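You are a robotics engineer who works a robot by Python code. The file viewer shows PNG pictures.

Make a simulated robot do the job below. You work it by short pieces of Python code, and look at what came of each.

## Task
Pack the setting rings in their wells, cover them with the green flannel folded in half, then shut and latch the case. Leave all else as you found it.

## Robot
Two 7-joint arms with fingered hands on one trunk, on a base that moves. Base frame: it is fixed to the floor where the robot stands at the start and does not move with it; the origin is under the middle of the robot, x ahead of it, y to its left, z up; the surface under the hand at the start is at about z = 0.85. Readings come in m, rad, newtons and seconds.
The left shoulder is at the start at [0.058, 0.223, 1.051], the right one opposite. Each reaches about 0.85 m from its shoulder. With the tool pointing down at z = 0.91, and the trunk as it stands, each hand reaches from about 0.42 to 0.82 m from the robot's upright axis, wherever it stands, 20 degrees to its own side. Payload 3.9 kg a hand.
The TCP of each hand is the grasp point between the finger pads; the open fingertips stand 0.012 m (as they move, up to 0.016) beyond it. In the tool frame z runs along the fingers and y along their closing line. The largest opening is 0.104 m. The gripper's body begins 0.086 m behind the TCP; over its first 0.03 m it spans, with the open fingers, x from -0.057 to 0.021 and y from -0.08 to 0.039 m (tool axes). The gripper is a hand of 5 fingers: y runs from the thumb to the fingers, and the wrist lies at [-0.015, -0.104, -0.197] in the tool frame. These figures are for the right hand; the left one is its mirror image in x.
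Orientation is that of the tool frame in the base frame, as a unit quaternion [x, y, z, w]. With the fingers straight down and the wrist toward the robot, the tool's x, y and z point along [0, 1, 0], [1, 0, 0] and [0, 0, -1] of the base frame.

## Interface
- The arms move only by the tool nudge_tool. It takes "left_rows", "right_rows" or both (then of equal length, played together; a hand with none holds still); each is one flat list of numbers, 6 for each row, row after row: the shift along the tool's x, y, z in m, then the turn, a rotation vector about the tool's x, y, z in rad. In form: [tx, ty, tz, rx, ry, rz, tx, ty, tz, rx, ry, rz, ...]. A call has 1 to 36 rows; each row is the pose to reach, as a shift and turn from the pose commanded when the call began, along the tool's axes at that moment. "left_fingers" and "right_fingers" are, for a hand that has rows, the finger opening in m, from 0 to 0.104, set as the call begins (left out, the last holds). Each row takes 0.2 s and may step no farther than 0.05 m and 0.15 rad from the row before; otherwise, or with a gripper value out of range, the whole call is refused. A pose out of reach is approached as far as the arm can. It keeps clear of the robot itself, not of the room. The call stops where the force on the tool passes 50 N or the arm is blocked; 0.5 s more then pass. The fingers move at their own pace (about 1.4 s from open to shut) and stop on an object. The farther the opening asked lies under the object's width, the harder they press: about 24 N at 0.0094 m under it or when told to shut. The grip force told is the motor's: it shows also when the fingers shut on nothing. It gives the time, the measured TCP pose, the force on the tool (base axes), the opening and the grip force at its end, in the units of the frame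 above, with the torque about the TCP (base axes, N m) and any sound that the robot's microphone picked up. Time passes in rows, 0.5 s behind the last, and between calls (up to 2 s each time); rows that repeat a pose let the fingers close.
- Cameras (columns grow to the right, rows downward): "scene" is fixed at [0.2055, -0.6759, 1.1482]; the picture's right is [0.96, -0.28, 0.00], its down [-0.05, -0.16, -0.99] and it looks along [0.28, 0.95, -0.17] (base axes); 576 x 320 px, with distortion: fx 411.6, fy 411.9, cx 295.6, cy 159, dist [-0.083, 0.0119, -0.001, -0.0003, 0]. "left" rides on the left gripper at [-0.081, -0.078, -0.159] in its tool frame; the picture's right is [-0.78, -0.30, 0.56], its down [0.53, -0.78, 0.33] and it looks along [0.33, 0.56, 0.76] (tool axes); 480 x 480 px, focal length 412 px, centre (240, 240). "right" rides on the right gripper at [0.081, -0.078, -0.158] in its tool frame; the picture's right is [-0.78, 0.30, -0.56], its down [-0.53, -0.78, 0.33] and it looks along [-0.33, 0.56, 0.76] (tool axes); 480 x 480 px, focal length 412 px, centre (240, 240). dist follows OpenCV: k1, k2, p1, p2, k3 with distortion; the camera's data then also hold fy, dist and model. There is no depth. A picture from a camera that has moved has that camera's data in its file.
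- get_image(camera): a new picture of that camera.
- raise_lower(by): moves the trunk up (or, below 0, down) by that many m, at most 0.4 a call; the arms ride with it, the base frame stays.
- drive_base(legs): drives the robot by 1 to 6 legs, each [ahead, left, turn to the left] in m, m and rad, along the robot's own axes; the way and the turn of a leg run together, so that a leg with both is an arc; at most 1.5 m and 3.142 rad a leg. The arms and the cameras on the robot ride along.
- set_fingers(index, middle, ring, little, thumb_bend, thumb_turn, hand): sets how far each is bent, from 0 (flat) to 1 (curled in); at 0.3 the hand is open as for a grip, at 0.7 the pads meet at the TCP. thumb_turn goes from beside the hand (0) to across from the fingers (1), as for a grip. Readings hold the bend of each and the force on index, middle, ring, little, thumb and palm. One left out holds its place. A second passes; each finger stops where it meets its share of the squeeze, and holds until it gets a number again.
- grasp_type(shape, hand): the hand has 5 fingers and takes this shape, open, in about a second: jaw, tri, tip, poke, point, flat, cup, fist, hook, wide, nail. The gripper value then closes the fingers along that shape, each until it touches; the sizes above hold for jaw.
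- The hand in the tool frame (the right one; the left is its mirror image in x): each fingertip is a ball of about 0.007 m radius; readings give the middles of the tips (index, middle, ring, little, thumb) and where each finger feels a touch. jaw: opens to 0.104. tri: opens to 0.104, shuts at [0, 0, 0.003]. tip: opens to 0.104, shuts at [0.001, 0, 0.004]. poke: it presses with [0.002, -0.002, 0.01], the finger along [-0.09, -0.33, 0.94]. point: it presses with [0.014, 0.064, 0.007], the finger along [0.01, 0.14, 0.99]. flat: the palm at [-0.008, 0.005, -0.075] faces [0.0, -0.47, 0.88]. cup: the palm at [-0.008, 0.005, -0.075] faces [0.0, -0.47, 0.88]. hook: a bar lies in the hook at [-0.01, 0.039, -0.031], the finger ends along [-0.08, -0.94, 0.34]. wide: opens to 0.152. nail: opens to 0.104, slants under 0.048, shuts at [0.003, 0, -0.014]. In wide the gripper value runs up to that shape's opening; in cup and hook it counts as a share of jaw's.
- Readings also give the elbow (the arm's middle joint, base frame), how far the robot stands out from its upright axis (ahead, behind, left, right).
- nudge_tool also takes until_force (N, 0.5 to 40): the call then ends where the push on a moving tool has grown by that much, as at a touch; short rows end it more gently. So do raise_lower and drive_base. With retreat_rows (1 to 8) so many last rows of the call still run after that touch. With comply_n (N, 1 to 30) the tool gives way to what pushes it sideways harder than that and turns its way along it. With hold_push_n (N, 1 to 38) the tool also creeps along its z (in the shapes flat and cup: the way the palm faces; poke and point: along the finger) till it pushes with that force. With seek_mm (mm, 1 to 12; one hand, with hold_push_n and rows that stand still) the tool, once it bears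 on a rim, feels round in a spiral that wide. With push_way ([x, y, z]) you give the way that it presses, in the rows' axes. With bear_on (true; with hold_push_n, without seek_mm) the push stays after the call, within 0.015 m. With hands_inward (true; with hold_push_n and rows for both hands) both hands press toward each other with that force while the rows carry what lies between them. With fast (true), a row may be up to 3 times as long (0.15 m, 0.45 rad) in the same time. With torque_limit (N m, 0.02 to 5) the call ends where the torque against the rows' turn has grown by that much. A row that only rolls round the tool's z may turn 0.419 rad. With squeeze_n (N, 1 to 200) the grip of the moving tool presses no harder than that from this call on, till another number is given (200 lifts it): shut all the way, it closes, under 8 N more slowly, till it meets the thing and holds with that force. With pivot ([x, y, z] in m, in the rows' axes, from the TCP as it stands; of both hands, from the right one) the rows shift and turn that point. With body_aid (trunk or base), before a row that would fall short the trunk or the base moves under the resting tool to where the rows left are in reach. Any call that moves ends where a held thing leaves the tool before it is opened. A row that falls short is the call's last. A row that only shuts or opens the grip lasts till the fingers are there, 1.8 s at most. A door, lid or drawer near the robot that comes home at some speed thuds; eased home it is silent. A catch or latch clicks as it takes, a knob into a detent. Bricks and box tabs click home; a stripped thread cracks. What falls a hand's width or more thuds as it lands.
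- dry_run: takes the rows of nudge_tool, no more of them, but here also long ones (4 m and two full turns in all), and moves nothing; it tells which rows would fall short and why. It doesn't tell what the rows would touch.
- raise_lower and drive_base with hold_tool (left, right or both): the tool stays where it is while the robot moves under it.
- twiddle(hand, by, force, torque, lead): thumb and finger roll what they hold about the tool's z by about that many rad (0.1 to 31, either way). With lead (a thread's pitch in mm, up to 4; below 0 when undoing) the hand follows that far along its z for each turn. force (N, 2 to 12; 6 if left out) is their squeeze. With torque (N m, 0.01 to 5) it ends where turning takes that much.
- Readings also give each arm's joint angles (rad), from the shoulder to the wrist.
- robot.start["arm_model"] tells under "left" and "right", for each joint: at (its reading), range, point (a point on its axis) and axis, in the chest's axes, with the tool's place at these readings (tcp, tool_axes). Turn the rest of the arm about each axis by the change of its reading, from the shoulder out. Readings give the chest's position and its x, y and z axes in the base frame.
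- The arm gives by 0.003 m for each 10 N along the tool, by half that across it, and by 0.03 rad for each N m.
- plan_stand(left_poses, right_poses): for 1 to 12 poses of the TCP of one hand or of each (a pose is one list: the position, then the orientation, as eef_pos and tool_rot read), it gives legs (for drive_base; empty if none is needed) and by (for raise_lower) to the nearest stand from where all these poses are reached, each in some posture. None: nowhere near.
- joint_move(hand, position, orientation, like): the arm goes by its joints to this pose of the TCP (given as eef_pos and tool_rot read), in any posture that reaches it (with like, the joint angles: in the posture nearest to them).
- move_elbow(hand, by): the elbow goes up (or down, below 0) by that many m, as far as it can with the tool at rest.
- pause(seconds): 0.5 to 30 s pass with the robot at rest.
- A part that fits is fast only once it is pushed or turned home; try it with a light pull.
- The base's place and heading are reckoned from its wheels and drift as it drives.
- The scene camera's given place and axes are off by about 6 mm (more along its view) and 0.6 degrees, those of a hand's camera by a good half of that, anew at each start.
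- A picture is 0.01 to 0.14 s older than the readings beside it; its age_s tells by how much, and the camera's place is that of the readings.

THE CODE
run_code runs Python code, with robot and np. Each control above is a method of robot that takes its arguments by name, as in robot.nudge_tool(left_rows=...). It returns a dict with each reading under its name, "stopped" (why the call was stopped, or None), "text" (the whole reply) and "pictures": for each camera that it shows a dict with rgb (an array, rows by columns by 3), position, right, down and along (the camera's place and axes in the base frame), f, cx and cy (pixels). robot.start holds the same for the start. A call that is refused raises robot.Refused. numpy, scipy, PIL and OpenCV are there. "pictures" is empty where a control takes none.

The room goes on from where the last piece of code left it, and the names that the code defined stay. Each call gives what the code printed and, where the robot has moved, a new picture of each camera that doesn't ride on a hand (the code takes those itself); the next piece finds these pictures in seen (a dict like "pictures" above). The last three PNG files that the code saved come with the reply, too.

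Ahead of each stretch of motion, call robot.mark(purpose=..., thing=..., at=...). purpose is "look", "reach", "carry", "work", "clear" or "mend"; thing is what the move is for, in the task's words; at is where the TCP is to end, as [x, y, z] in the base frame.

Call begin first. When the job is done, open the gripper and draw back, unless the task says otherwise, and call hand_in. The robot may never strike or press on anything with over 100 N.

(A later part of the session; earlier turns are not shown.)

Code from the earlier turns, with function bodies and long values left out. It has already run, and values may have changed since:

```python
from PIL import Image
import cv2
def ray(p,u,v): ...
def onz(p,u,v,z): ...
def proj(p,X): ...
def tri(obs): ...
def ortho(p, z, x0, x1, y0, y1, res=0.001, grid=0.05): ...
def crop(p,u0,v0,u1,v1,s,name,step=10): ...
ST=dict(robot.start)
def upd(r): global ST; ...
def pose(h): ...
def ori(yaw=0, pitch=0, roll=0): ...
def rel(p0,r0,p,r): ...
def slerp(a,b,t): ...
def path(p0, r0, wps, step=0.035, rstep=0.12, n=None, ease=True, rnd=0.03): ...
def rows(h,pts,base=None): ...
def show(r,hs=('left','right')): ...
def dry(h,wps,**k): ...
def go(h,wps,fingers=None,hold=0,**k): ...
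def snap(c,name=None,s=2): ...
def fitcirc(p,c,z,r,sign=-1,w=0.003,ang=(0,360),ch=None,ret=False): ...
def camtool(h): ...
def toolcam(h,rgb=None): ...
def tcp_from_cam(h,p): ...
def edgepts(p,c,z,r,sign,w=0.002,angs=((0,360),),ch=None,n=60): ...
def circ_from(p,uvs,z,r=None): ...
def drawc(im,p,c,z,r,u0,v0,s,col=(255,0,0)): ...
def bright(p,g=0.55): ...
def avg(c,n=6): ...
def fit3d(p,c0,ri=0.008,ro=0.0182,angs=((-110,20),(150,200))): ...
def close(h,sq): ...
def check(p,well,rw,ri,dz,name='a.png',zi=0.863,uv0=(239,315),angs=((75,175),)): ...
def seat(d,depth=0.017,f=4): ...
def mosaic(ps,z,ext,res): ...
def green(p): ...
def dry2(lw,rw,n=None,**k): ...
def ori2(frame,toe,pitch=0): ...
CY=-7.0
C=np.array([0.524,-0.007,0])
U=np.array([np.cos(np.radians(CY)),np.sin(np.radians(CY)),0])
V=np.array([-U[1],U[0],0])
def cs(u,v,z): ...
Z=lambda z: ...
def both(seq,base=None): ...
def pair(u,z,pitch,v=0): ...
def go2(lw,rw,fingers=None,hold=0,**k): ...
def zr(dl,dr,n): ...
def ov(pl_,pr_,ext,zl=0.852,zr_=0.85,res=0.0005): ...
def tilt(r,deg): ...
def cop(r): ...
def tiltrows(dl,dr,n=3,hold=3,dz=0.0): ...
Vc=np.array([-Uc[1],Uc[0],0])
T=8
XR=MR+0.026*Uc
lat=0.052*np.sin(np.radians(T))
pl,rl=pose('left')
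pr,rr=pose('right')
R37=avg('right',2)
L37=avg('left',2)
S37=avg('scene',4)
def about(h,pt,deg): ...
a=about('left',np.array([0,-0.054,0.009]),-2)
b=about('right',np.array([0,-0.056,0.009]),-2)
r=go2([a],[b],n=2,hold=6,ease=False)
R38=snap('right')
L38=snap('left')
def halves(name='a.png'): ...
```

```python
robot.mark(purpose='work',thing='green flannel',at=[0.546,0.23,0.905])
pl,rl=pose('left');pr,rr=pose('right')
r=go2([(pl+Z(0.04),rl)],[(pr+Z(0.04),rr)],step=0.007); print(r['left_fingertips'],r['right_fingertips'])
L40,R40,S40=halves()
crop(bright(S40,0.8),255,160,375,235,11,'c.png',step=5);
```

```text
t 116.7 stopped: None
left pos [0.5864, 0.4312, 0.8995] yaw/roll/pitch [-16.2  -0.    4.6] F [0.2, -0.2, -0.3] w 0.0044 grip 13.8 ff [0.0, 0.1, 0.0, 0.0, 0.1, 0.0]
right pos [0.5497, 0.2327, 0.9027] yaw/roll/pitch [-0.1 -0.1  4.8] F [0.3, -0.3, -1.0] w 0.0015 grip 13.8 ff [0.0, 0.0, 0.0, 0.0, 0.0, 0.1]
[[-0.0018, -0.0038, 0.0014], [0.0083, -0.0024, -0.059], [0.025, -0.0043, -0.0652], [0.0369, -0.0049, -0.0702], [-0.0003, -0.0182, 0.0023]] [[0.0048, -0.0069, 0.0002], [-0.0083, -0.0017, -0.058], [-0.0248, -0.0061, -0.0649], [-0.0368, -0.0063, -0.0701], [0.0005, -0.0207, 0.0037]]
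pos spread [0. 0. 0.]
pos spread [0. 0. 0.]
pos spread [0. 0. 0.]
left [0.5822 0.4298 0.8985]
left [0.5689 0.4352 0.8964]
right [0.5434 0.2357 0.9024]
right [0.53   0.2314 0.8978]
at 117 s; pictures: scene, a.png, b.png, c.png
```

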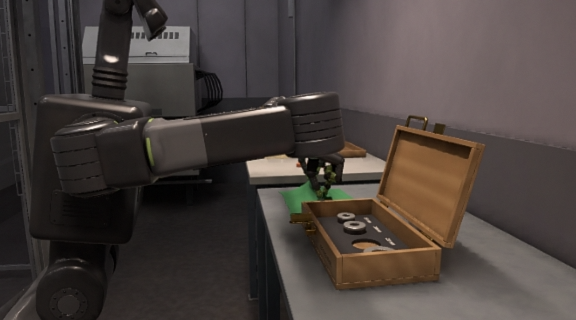

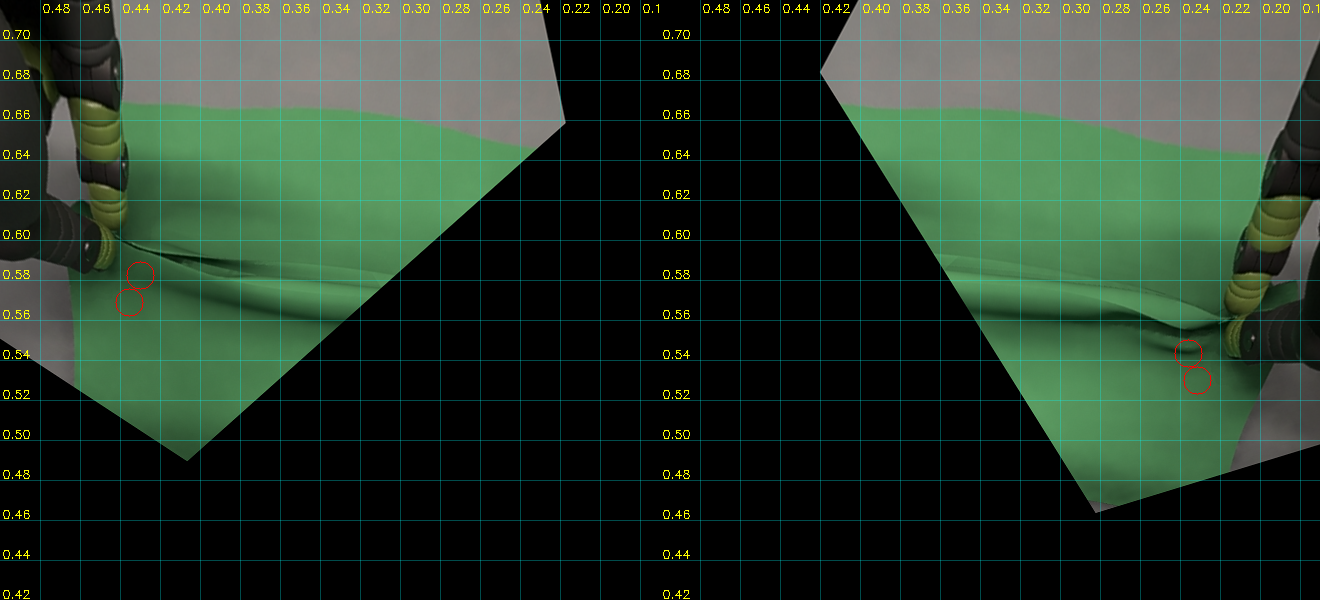

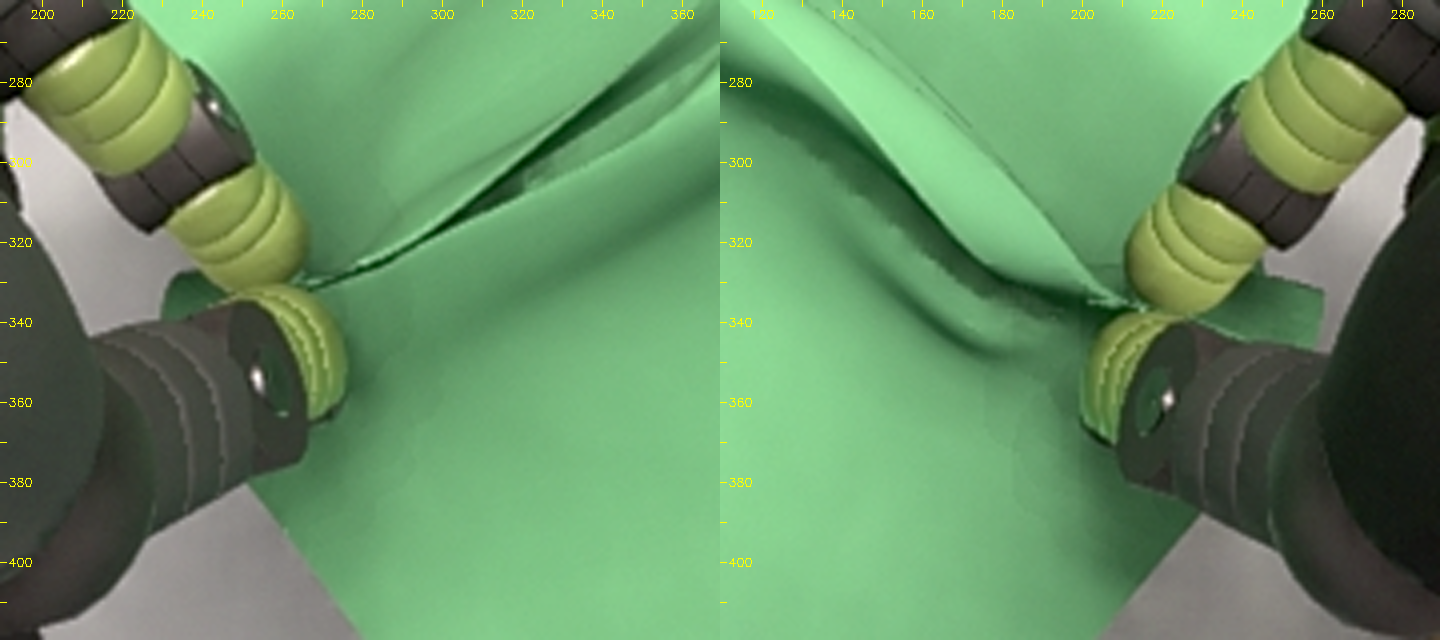

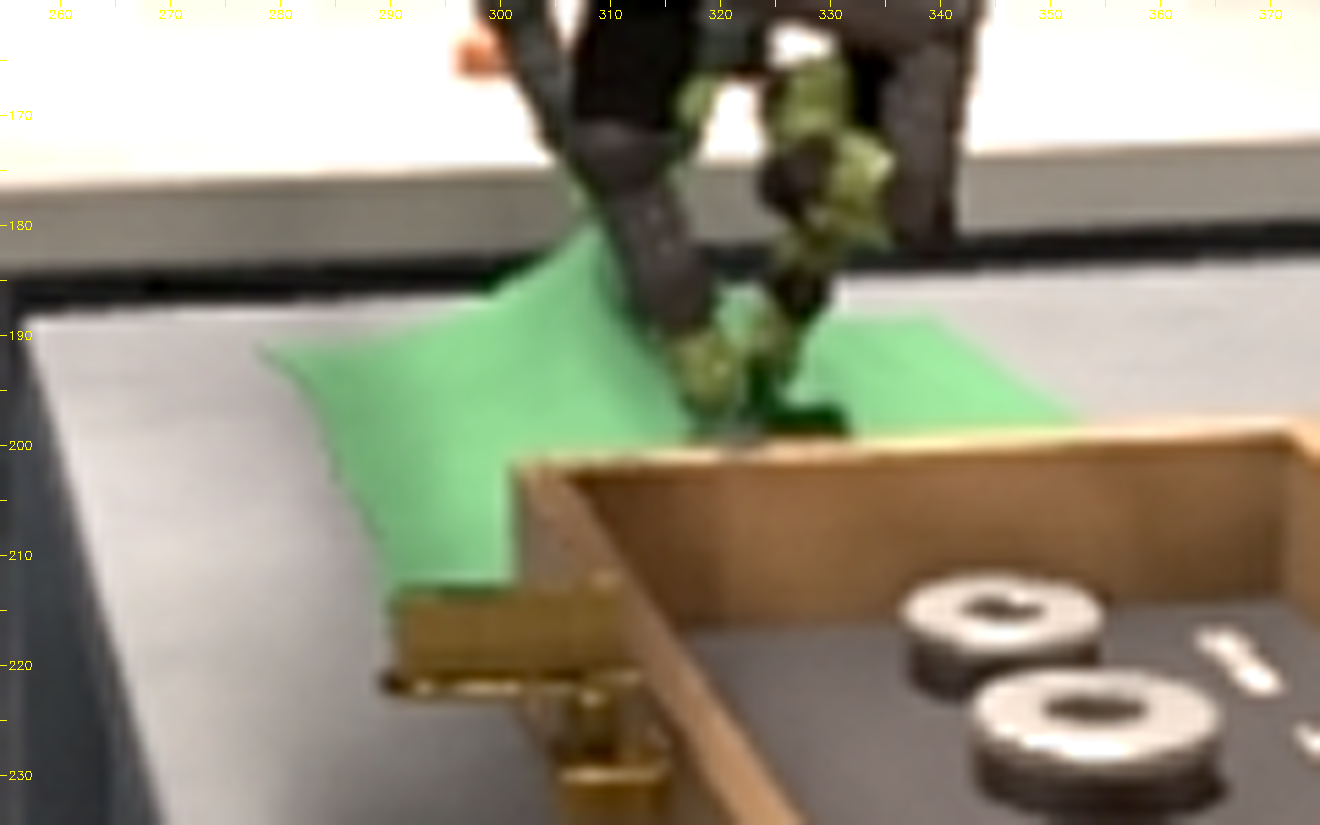

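```python
robot.mark(purpose='carry',thing='green flannel',at=[0.55,0.23,1.035])
pl,rl=pose('left');pr,rr=pose('right')
r=go2([([pl[0]-0.002,pl[1],1.035],rl)],[([pr[0]+0.004,pr[1],1.035],rr)],step=0.014); print(r['left_fingertips'],r['right_fingertips'])
S41=avg('scene',6); R41=snap('right'); L41=snap('left')
crop(bright(S41,0.8),265,110,385,225,9,'a.png',step=5)
Image.fromarray(np.hstack([cv2.resize(x['rgb'],None,fx=1.5,fy=1.5,interpolation=cv2.INTER_CUBIC) for x in (L41,R41)])).save('b.png')
```

```text
t 119.8 stopped: None
left pos [0.5825, 0.4316, 1.036] yaw/roll/pitch [-16.2  -0.    4.6] F [-0.9, 0.6, 0.0] w 0.0044 grip 14.1 ff [0.0, 0.0, 0.2, 0.1, 0.0, 0.1]
right pos [0.5537, 0.2322, 1.0346] yaw/roll/pitch [-0.1 -0.1  4.8] F [-0.3, 0.6, 0.6] w 0.0007 grip 13.9 ff [0.1, 0.0, 0.0, 0.0, 0.0, 0.1]
[[-0.0018, -0.0038, 0.0014], [0.0083, -0.0024, -0.059], [0.025, -0.0043, -0.0652], [0.0369, -0.0049, -0.0702], [-0.0003, -0.0182, 0.0023]] [[0.0048, -0.0069, 0.0002], [-0.0083, -0.0017, -0.058], [-0.0248, -0.0061, -0.0649], [-0.0368, -0.0063, -0.0701], [-0.0003, -0.0211, 0.0023]]
pos spread [0. 0. 0.]
at 120 s; pictures: scene, a.png, b.png
```

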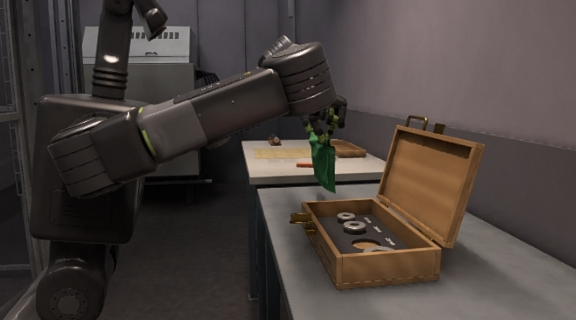

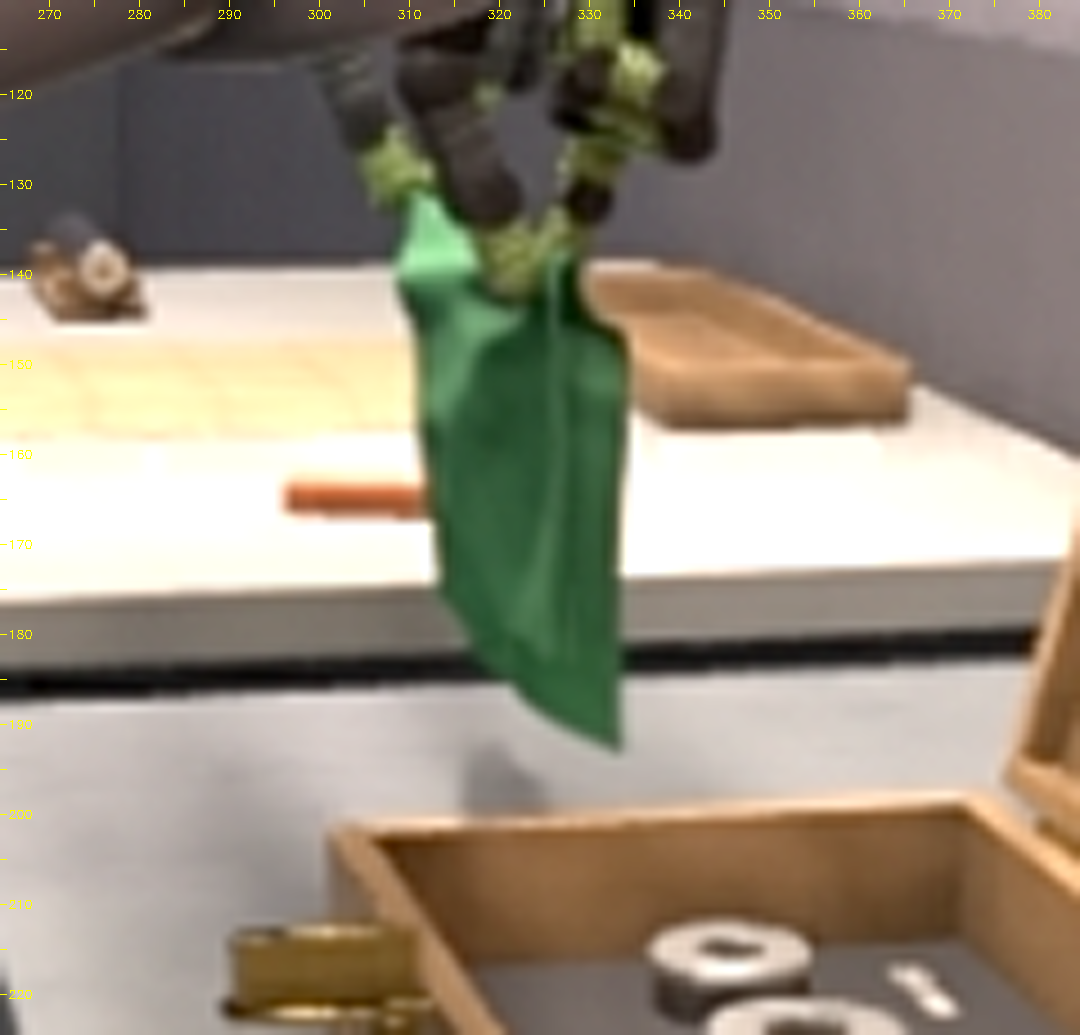

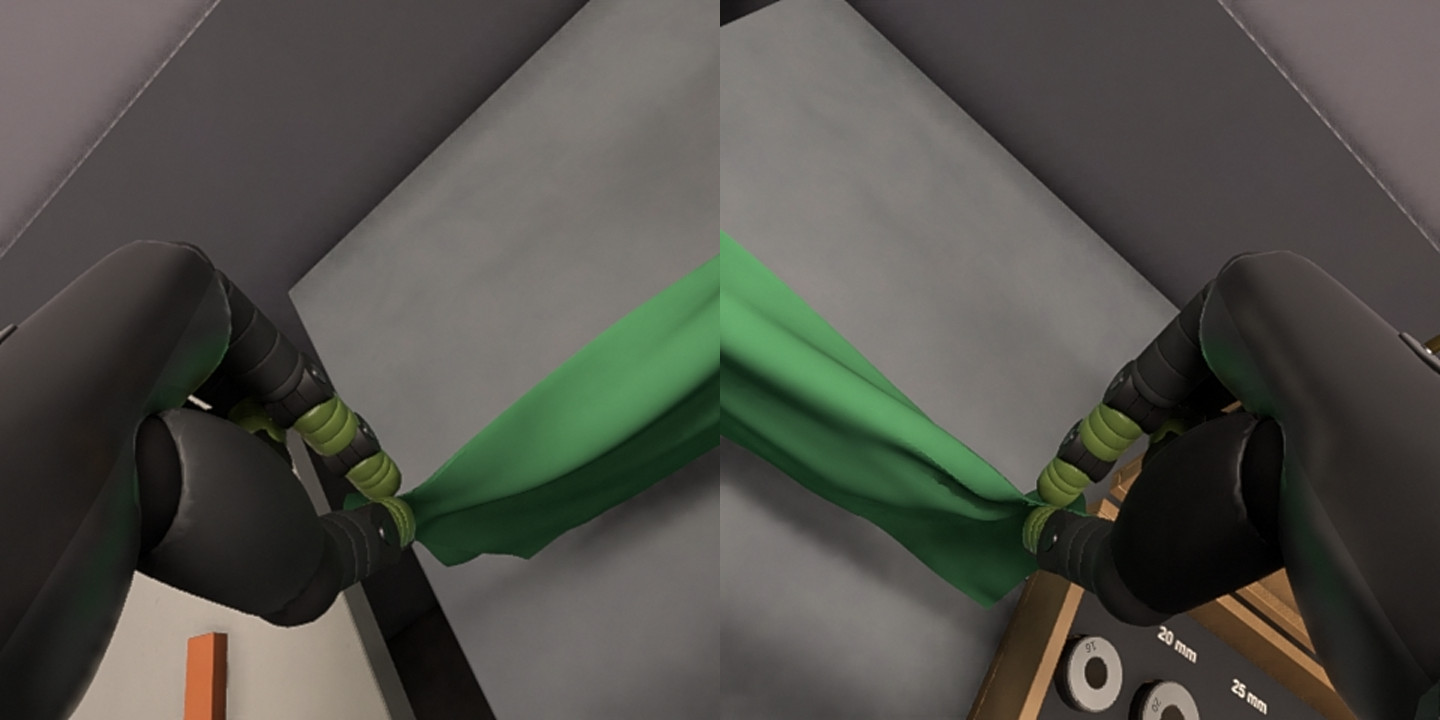

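```python
def pinchpt(h):
    f=np.array(ST[h+'_fingertips']); return (f[0]+f[4])/2
PP={h:pinchpt(h) for h in('left','right')}
cur={h:pose(h)[0]+pose(h)[1].apply(PP[h]) for h in PP}; print(cur,np.linalg.norm(cur['left']-cur['right']))
VL,VR=0.1035,-0.0985
def ppose(h,u,z,pitch,dv=0):
    r_=ori2(CY,-T if h=='left' else T,pitch); return (cs(u,(VL if h=='left' else VR)+dv,z)-r_.apply(PP[h]),r_)
carry=[(0.005,1.05,10,0.16),(0.02,1.05,18,0.0),(0.05,1.03,20,0),(0.058,1.003,20,0)]
lay=[(0.035,0.975,19,0),(0.0,0.945,15,0),(-0.046,0.91,10,0)]
lr,rw=both([(ppose('left',*w),ppose('right',*w)) for w in carry+lay]); t=robot.dry_run(left_rows=lr,right_rows=rw)['text']; print(t)
if 'every row' in t:
    robot.mark(purpose='carry',thing='green flannel',at=list(ppose('right',*lay[-1])[0]))
    r=go2([ppose('left',*w) for w in carry],[ppose('right',*w) for w in carry],step=0.022,rnd=0.025)
    S42=avg('scene',6); R42=snap('right'); L42=snap('left')
    crop(bright(S42,0.8),300,130,450,270,7,'a.png',step=5)
    Image.fromarray(np.hstack([cv2.resize(x['rgb'],None,fx=1.5,fy=1.5,interpolation=cv2.INTER_CUBIC) for x in (L42,R42)])).save('b.png')
```

```text
{'left': array([0.5718, 0.4336, 1.0333]), 'right': array([0.5399, 0.2345, 1.0322])} 0.20169245467518535
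every row is in reach
left fingertips at the last pose, as now bent (base frame): [[0.499, 0.098, 0.911], [0.493, 0.111, 0.971], [0.494, 0.127, 0.978], [0.494, 0.139, 0.982], [0.486, 0.105, 0.908]]
right fingertips at the last pose, as now bent (base frame): [[0.474, -0.099, 0.911], [0.468, -0.109, 0.969], [0.464, -0.125, 0.976], [0.463, -0.137, 0.981], [0.461, -0.103, 0.907]]
t 128.2 stopped: None
left pos [0.6074, 0.0873, 1.0058] yaw/roll/pitch [-14.2   3.1  19.7] F [-0.2, -0.1, 0.8] w 0.0043 grip 13.3 ff [0.0, 0.0, 0.0, 0.1, 0.0, 0.0]
right pos [0.5839, -0.115, 1.0081] yaw/roll/pitch [ 0.6 -2.6 19.5] F [0.7, 0.2, -0.2] w 0.0002 grip 13.8 ff [0.0, 0.0, 0.0, 0.0, 0.0, 0.0]
pos spread [0. 0. 0.]
at 129 s; pictures: scene, a.png, b.png
```

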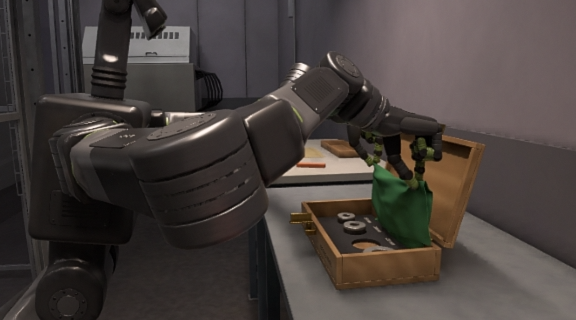

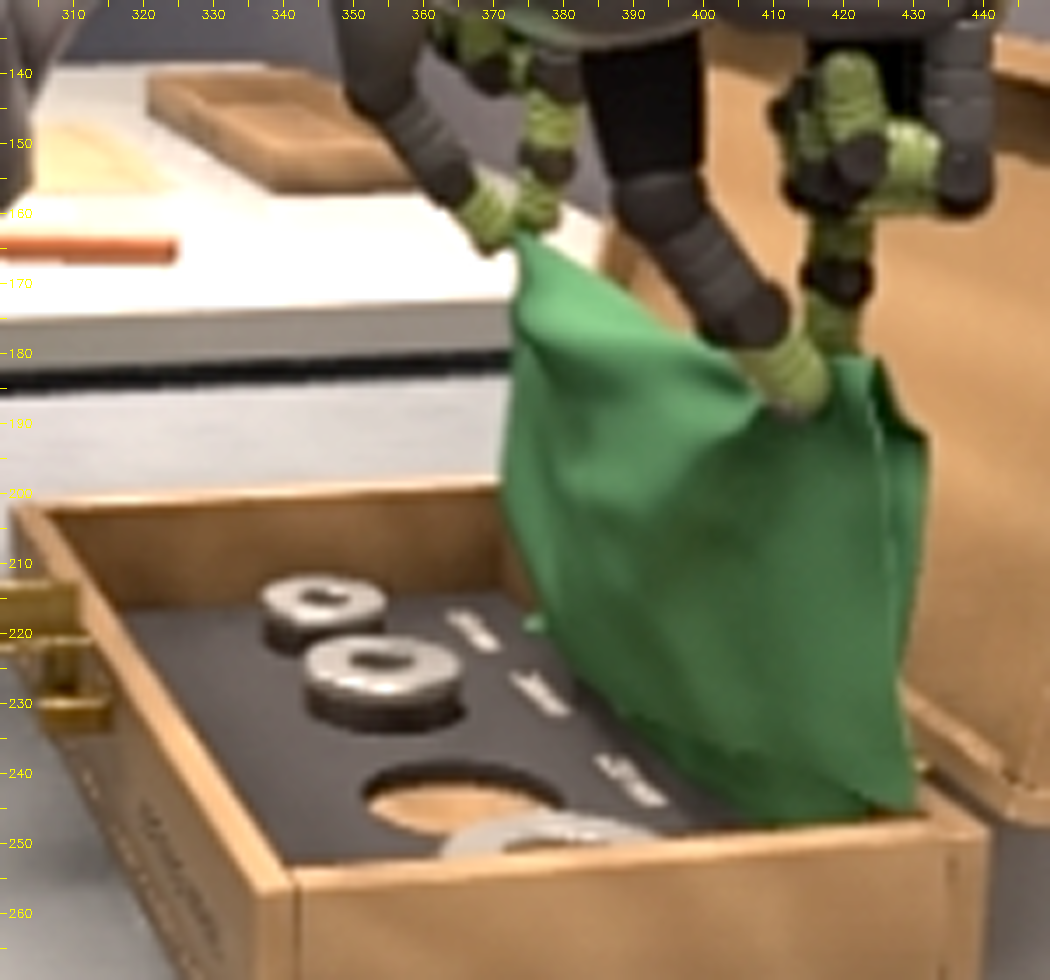

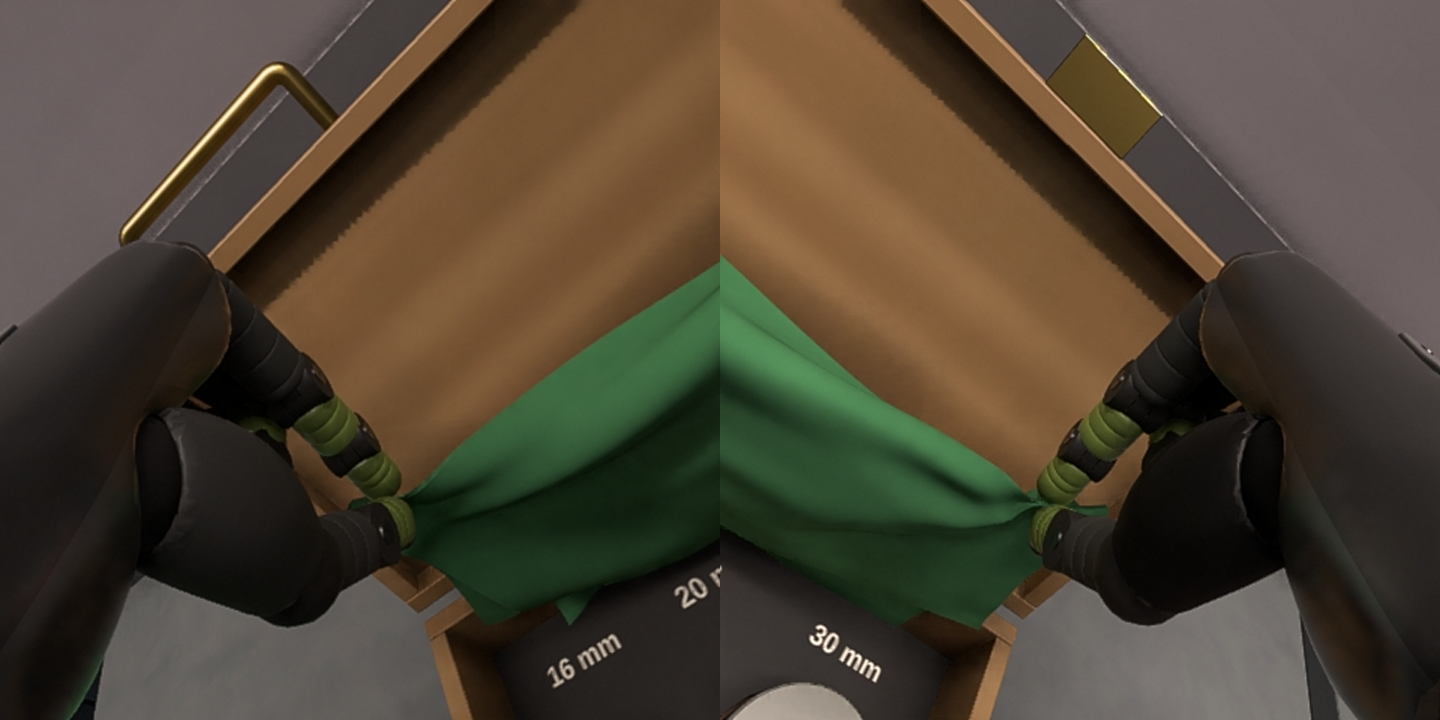

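```python
def uvz(X): X=np.array(X); return np.round([ (X-C)@U,(X-C)@V,X[2]],4)
L42=avg('left',3); R42=avg('right',3)
Image.fromarray(np.hstack([crop(bright(L42,0.7),240,310,480,480,3,'a.png'),crop(bright(R42,0.7),0,310,240,480,3,'a.png')])).save('a.png')
crop(bright(S42,0.8),355,185,445,260,12,'b.png',step=5)
for n,o in dict(farleft=[(S42,374,219),(L42,380,416)],nearleft=[(S42,371,199),(L42,326,415)],nearright=[(S42,430,245),(R42,172,418)],lpinch=[(S42,373,162),(L42,268,331)],rpinch=[(S42,418,181),(R42,210,334)]).items():
    X,e=tri(o); print(n,uvz(X),e)
print(uvz(onz(R42,122,415,0.872)),uvz(onz(L42,380,416,0.872)))
print({h:uvz(pose(h)[0]+pose(h)[1].apply(PP[h])) for h in PP})
```

```text
pos spread [0. 0. 0.]
pos spread [0. 0. 0.]
farleft [0.0691 0.1064 0.875 ] [0.0013, 0.0013]
nearleft [0.0661 0.1233 0.9146] [0.0021, 0.0021]
nearright [ 0.0763 -0.1322  0.9072] [0.0002, 0.0002]
lpinch [0.0594 0.0968 1.0013] [0.0009, 0.0009]
rpinch [ 0.0655 -0.0938  1.0004] [0.0037, 0.0037]
[ 0.0807 -0.114   0.872 ] [0.0693 0.1074 0.872 ]
{'left': array([0.0615, 0.1042, 1.0003]), 'right': array([ 0.0597, -0.0996,  1.0021])}
at 131 s; pictures: a.png, b.png
```

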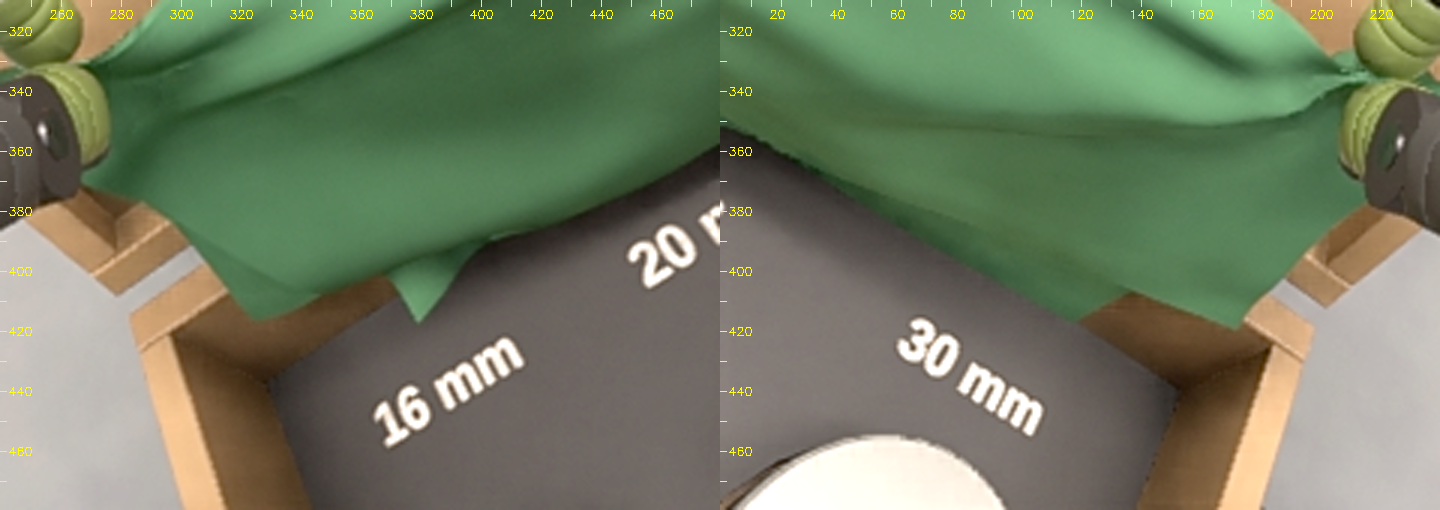

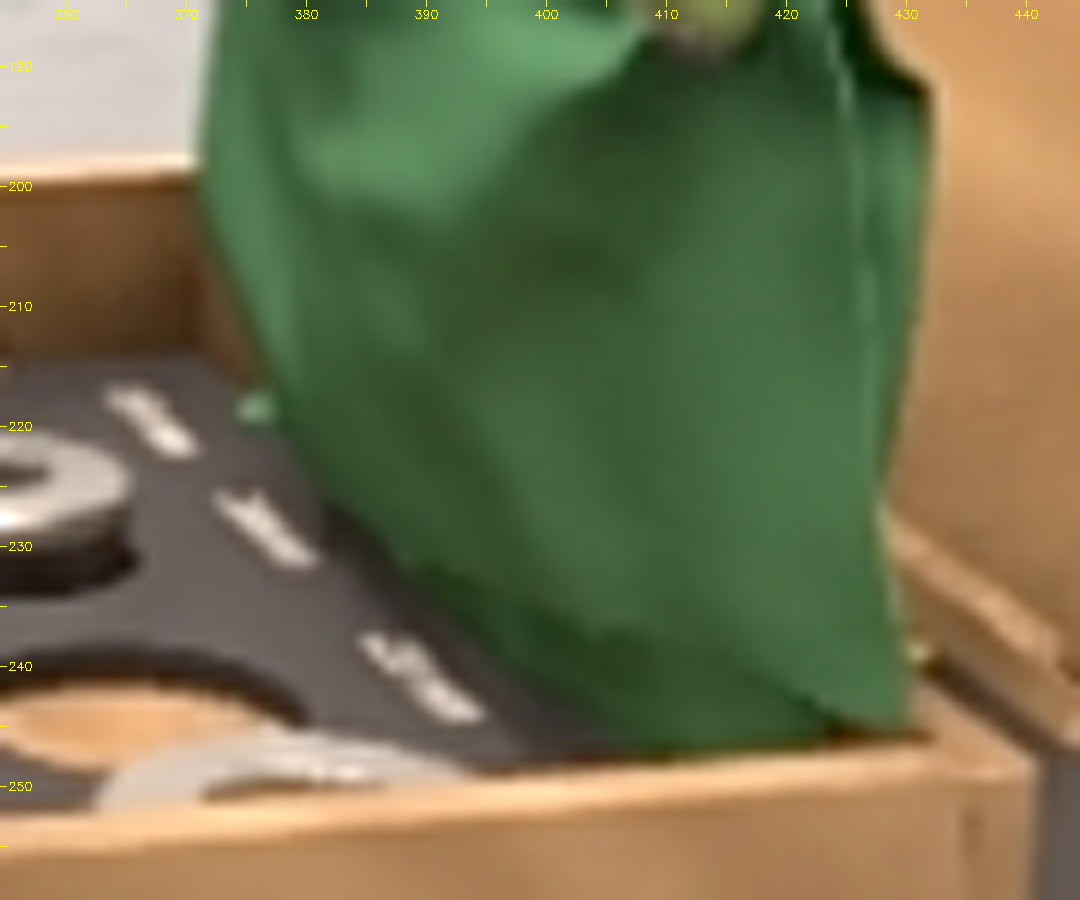

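```python
robot.mark(purpose='work',thing='green flannel',at=list(ppose('right',-0.047,0.91,10)[0]))
lay1=[(0.046,0.997,20,0),(0.040,0.968,19,0),(0.018,0.951,17,0)]
r=go2([ppose('left',*w) for w in lay1],[ppose('right',*w) for w in lay1],step=0.009,rnd=0.01)
def look(n=4):
    Sn=avg('scene',n); Rn=avg('right',2); Ln=avg('left',2)
    crop(bright(Sn,0.8),290,170,450,270,7,'a.png',step=5)
    Image.fromarray(np.hstack([cv2.resize(bright(x,0.9)['rgb'],None,fx=1.5,fy=1.5,interpolation=cv2.INTER_CUBIC) for x in (Ln,Rn)])).save('b.png')
    return Ln,Rn,Sn
L43,R43,S43=look()
```

```text
t 133.4 stopped: None
left pos [0.5629, 0.0901, 0.9578] yaw/roll/pitch [-14.7   2.5  16.9] F [-0.4, -0.3, 0.1] w 0.0043 grip 14.3 ff [0.0, 0.0, 0.0, 0.1, 0.0, 0.0]
right pos [0.542, -0.1087, 0.9565] yaw/roll/pitch [ 0.8 -2.1 17.1] F [0.8, -0.9, 0.0] w 0.0002 grip 13.9 ff [0.0, 0.1, 0.1, 0.0, 0.1, 0.0]
pos spread [0. 0. 0.]
pos spread [0. 0. 0.]
pos spread [0. 0. 0.]
at 134 s; pictures: scene, a.png, b.png
```

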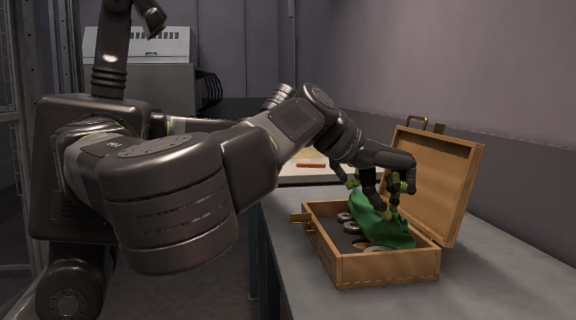

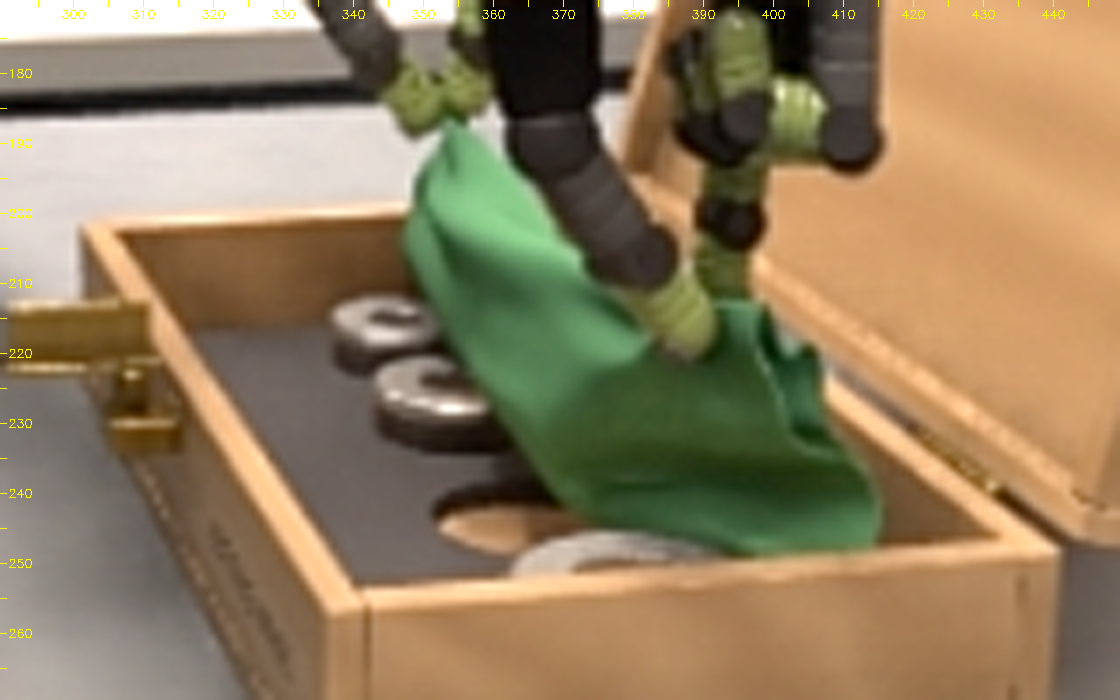

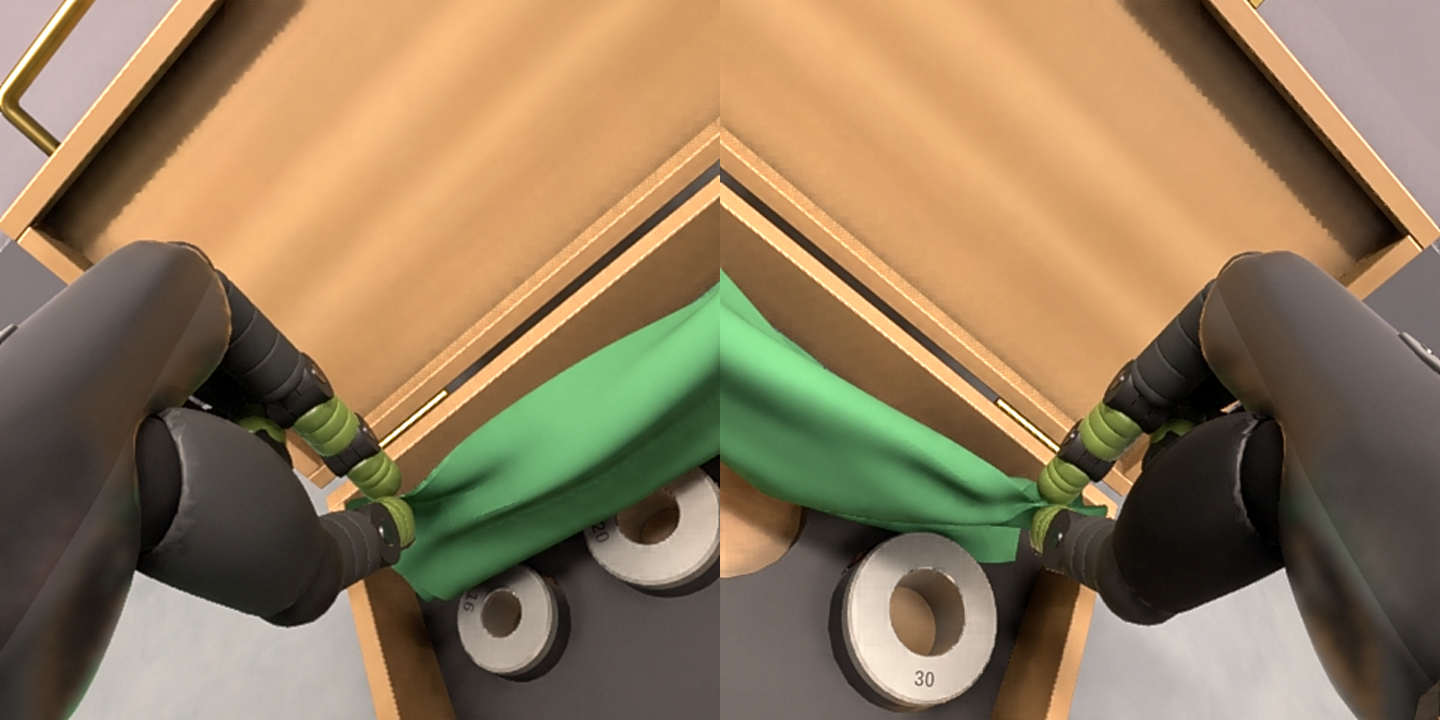

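```python
crop(bright(R43,0.7),40,260,280,420,5,'a.png'); crop(bright(L43,0.7),220,250,460,420,5,'b.png')
print('right corner',uvz(onz(R43,196,375,0.866)),uvz(onz(R43,199,352,0.866)),uvz(onz(R43,172,375,0.866)))
print('left',uvz(tri([(L43,282,400),(S43,347,203)])[0]),tri([(L43,282,400),(S43,347,203)])[1])
```

```text
right corner [ 0.0575 -0.1321  0.866 ] [ 0.074  -0.1281  0.866 ] [ 0.0469 -0.1164  0.866 ]
left [0.0131 0.1225 0.909 ] [0.0008, 0.0008]
at 134 s; pictures: a.png, b.png
```

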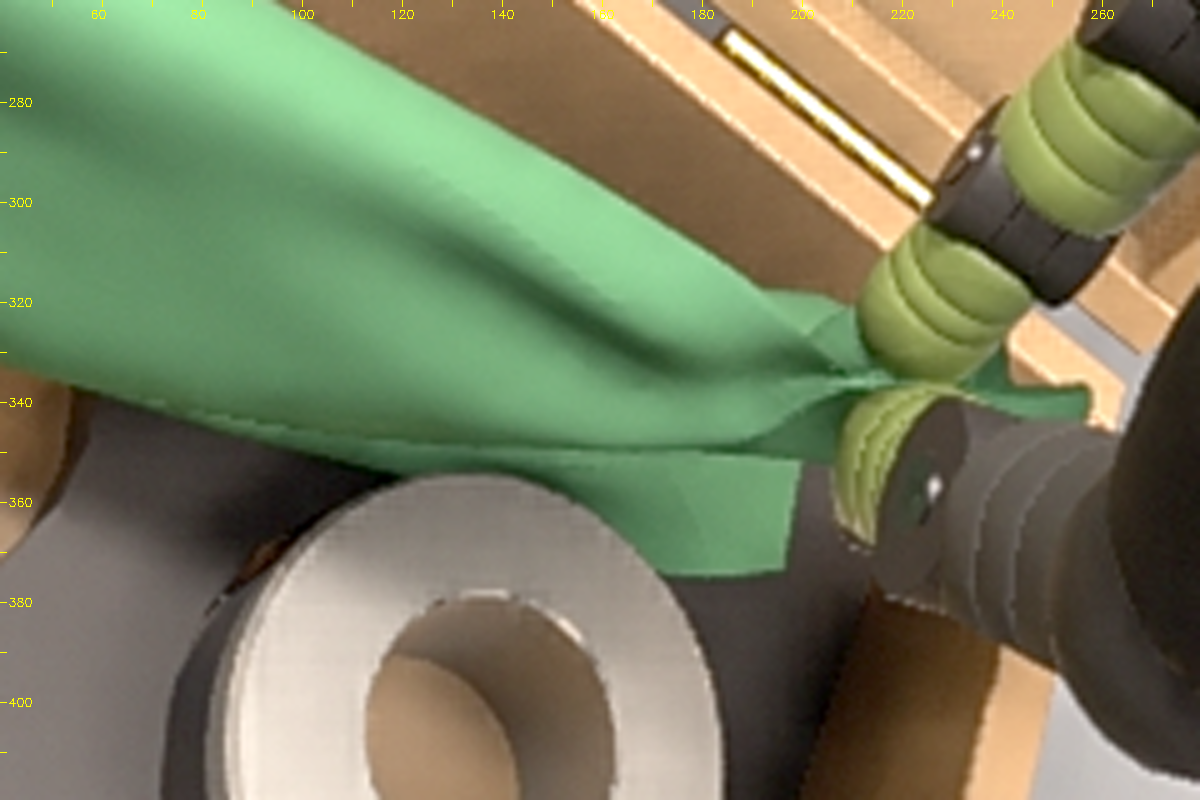

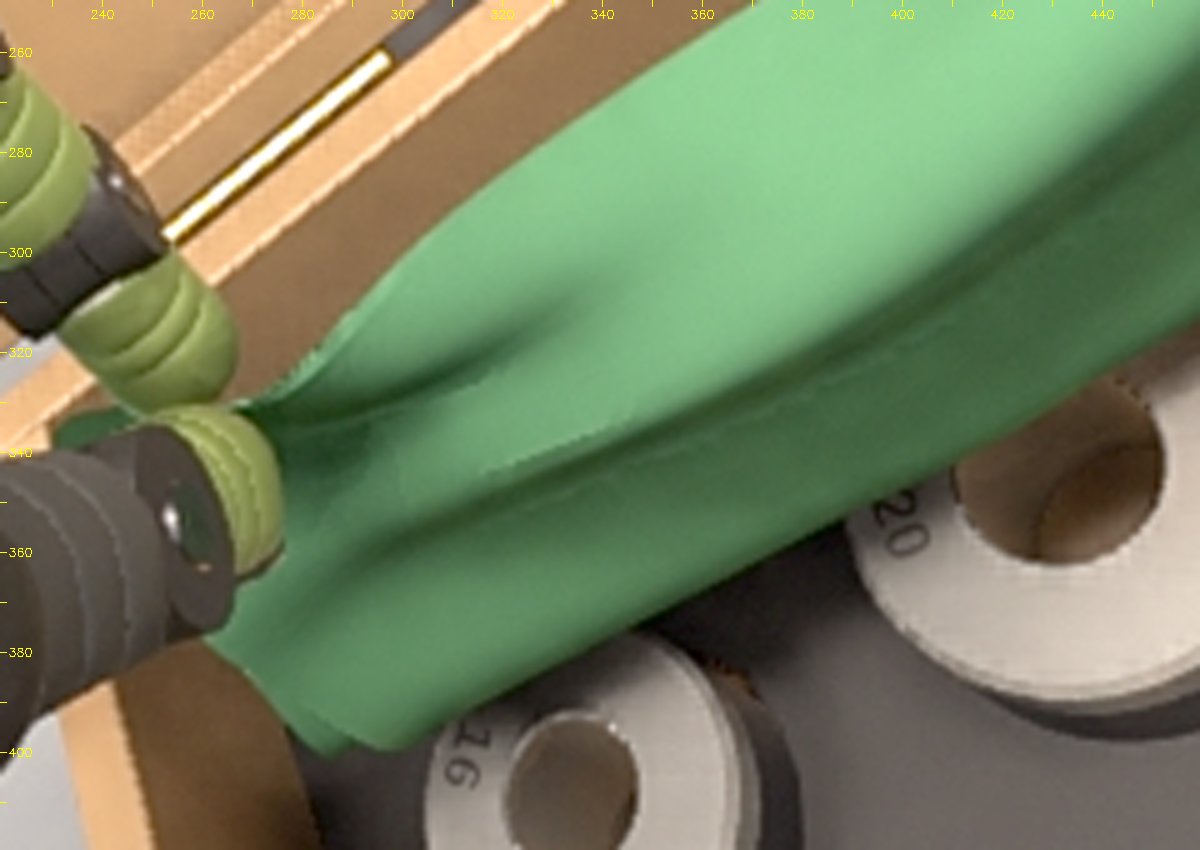

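```python
robot.mark(purpose='mend',thing='green flannel',at=list(ppose('right',-0.068,1.005,20)[0]))
up=[(0.022,1.025,18,0),(-0.062,1.03,18,0),(-0.068,1.006,18,0)]
lay=[(-0.045,0.988,19,0),(-0.034,0.966,20,0),(-0.005,0.952,22,0),(0.03,0.935,25,0),(0.056,0.915,28,0)]
lr,rw=both([(ppose('left',*w),ppose('right',*w)) for w in up+lay]); t=robot.dry_run(left_rows=lr,right_rows=rw)['text']; print(t)
if 'every row' in t:
    r=go2([ppose('left',*w) for w in up],[ppose('right',*w) for w in up],step=0.016,rnd=0.02)
    L44,R44,S44=look()
    print({h:uvz(pose(h)[0]+pose(h)[1].apply(PP[h])) for h in PP})
```

```text
every row is in reach
left fingertips at the last pose, as now bent (base frame): [[0.597, 0.087, 0.919], [0.573, 0.102, 0.974], [0.572, 0.118, 0.98], [0.572, 0.131, 0.983], [0.586, 0.093, 0.912]]
right fingertips at the last pose, as now bent (base frame): [[0.574, -0.11, 0.918], [0.55, -0.118, 0.972], [0.544, -0.134, 0.978], [0.541, -0.146, 0.983], [0.563, -0.116, 0.911]]
t 137.2 stopped: None
left pos [0.4778, 0.1037, 1.012] yaw/roll/pitch [-14.9   2.2  18.1] F [0.5, -0.8, -0.4] w 0.0043 grip 13.7 ff [0.0, 0.0, 0.0, 0.0, 0.0, 0.1]
right pos [0.4553, -0.0983, 1.0116] yaw/roll/pitch [ 0.6 -2.7 17.9] F [0.1, 0.2, 0.5] w 0.0002 grip 13.8 ff [0.0, 0.0, 0.0, 0.0, 0.1, 0.0]
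pos spread [0. 0. 0.]
pos spread [0.     0.0001 0.    ]
pos spread [0. 0. 0.]
{'left': array([-0.0693,  0.1048,  1.0068]), 'right': array([-0.0702, -0.0987,  1.006 ])}
at 138 s; pictures: scene, a.png, b.png
```

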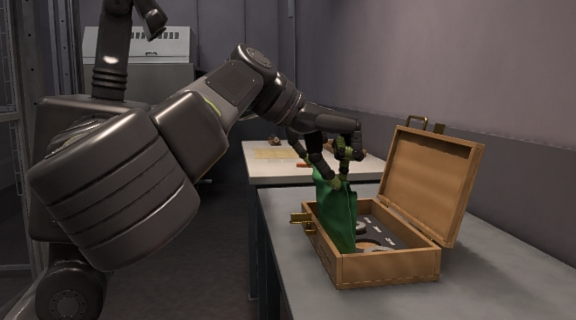

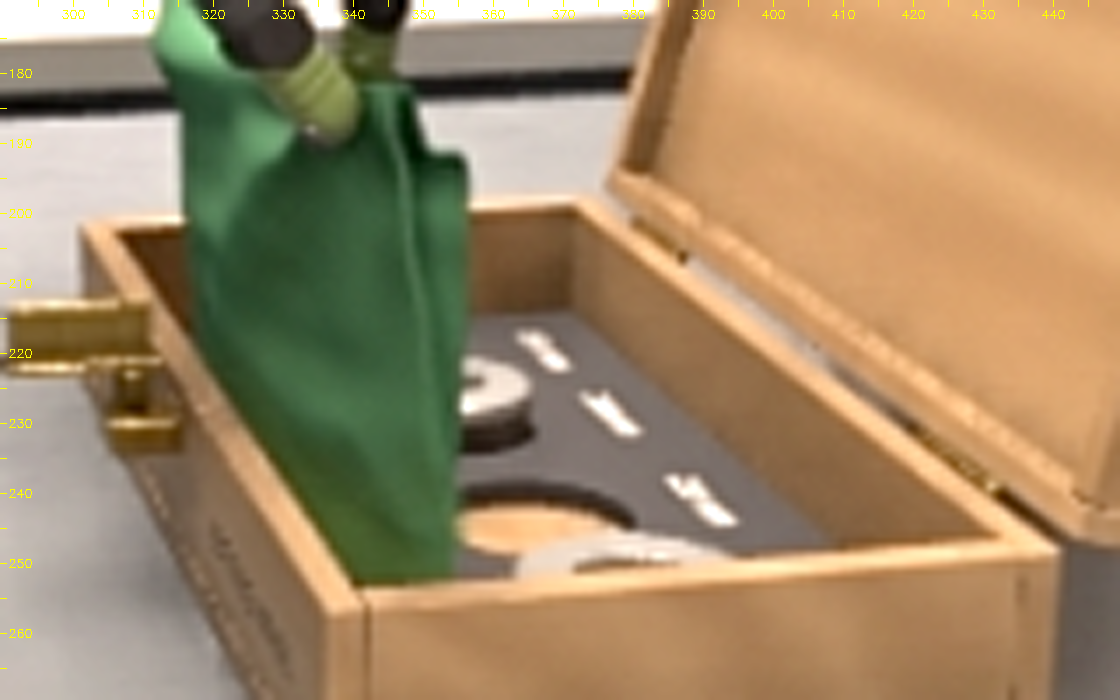

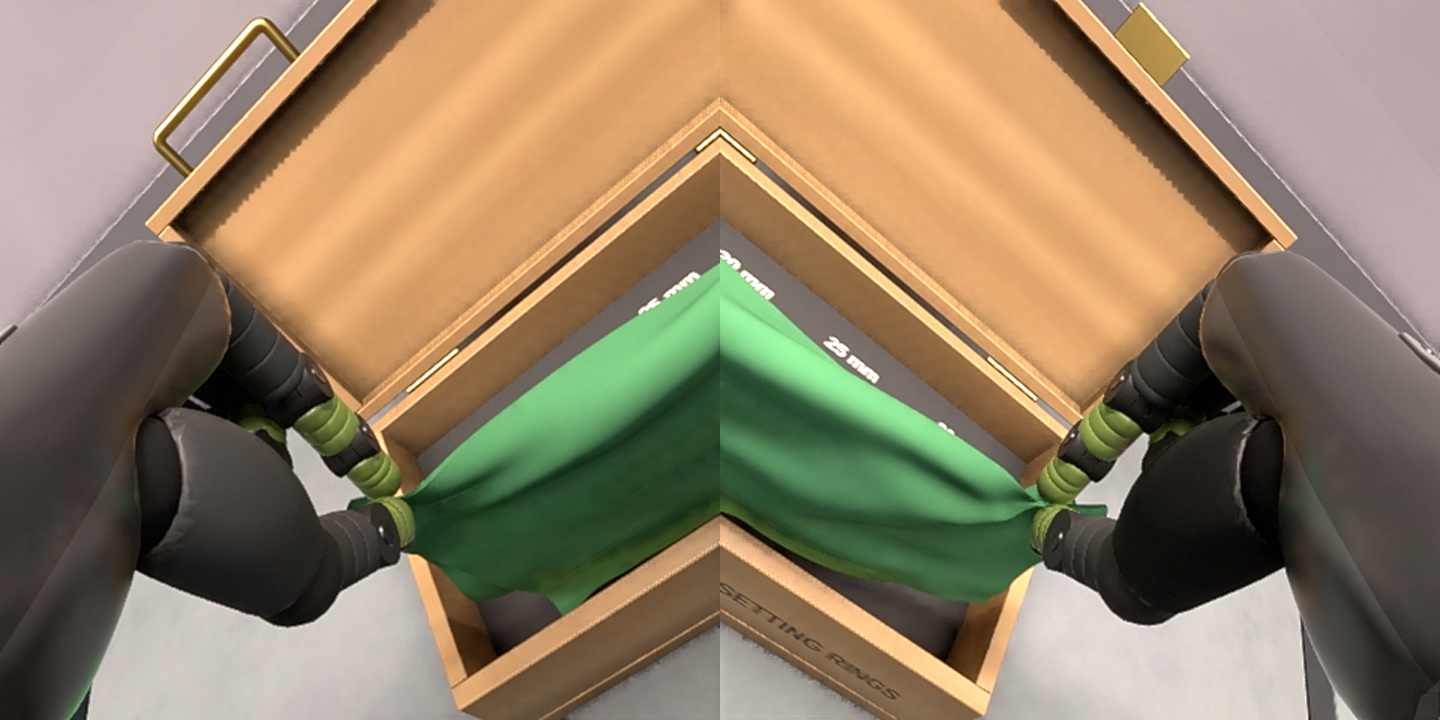

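```python
R44=avg('right',5); L44=avg('left',5)
crop(bright(R44,0.6),0,300,240,460,5,'a.png'); crop(bright(L44,0.6),250,300,480,460,5,'b.png')
def line(im,p,A,B,u0,v0,s,col):
    uv=proj(p,np.linspace(A,B,40))
    for u,v in uv: cv2.circle(im,(int((u-u0+.5)*s),int((v-v0+.5)*s)),1,col,-1)
for nm,p,box,zc in[('a.png',R44,(0,300,240,460),0.864),('b.png',L44,(250,300,480,460),0.868)]:
    im=crop(bright(p,0.6),*box,5,nm)
    for u,col in[(-0.06,(255,0,0)),(-0.04,(255,255,0)),(-0.02,(0,255,255))]:
        line(im,p,cs(u+0.003,-0.145,zc),cs(u+0.003,0.145,zc),box[0],box[1],5,col)
    Image.fromarray(im).save(nm)
```

```text
pos spread [0. 0. 0.]
pos spread [0. 0. 0.]
at 140 s; pictures: a.png, b.png
```

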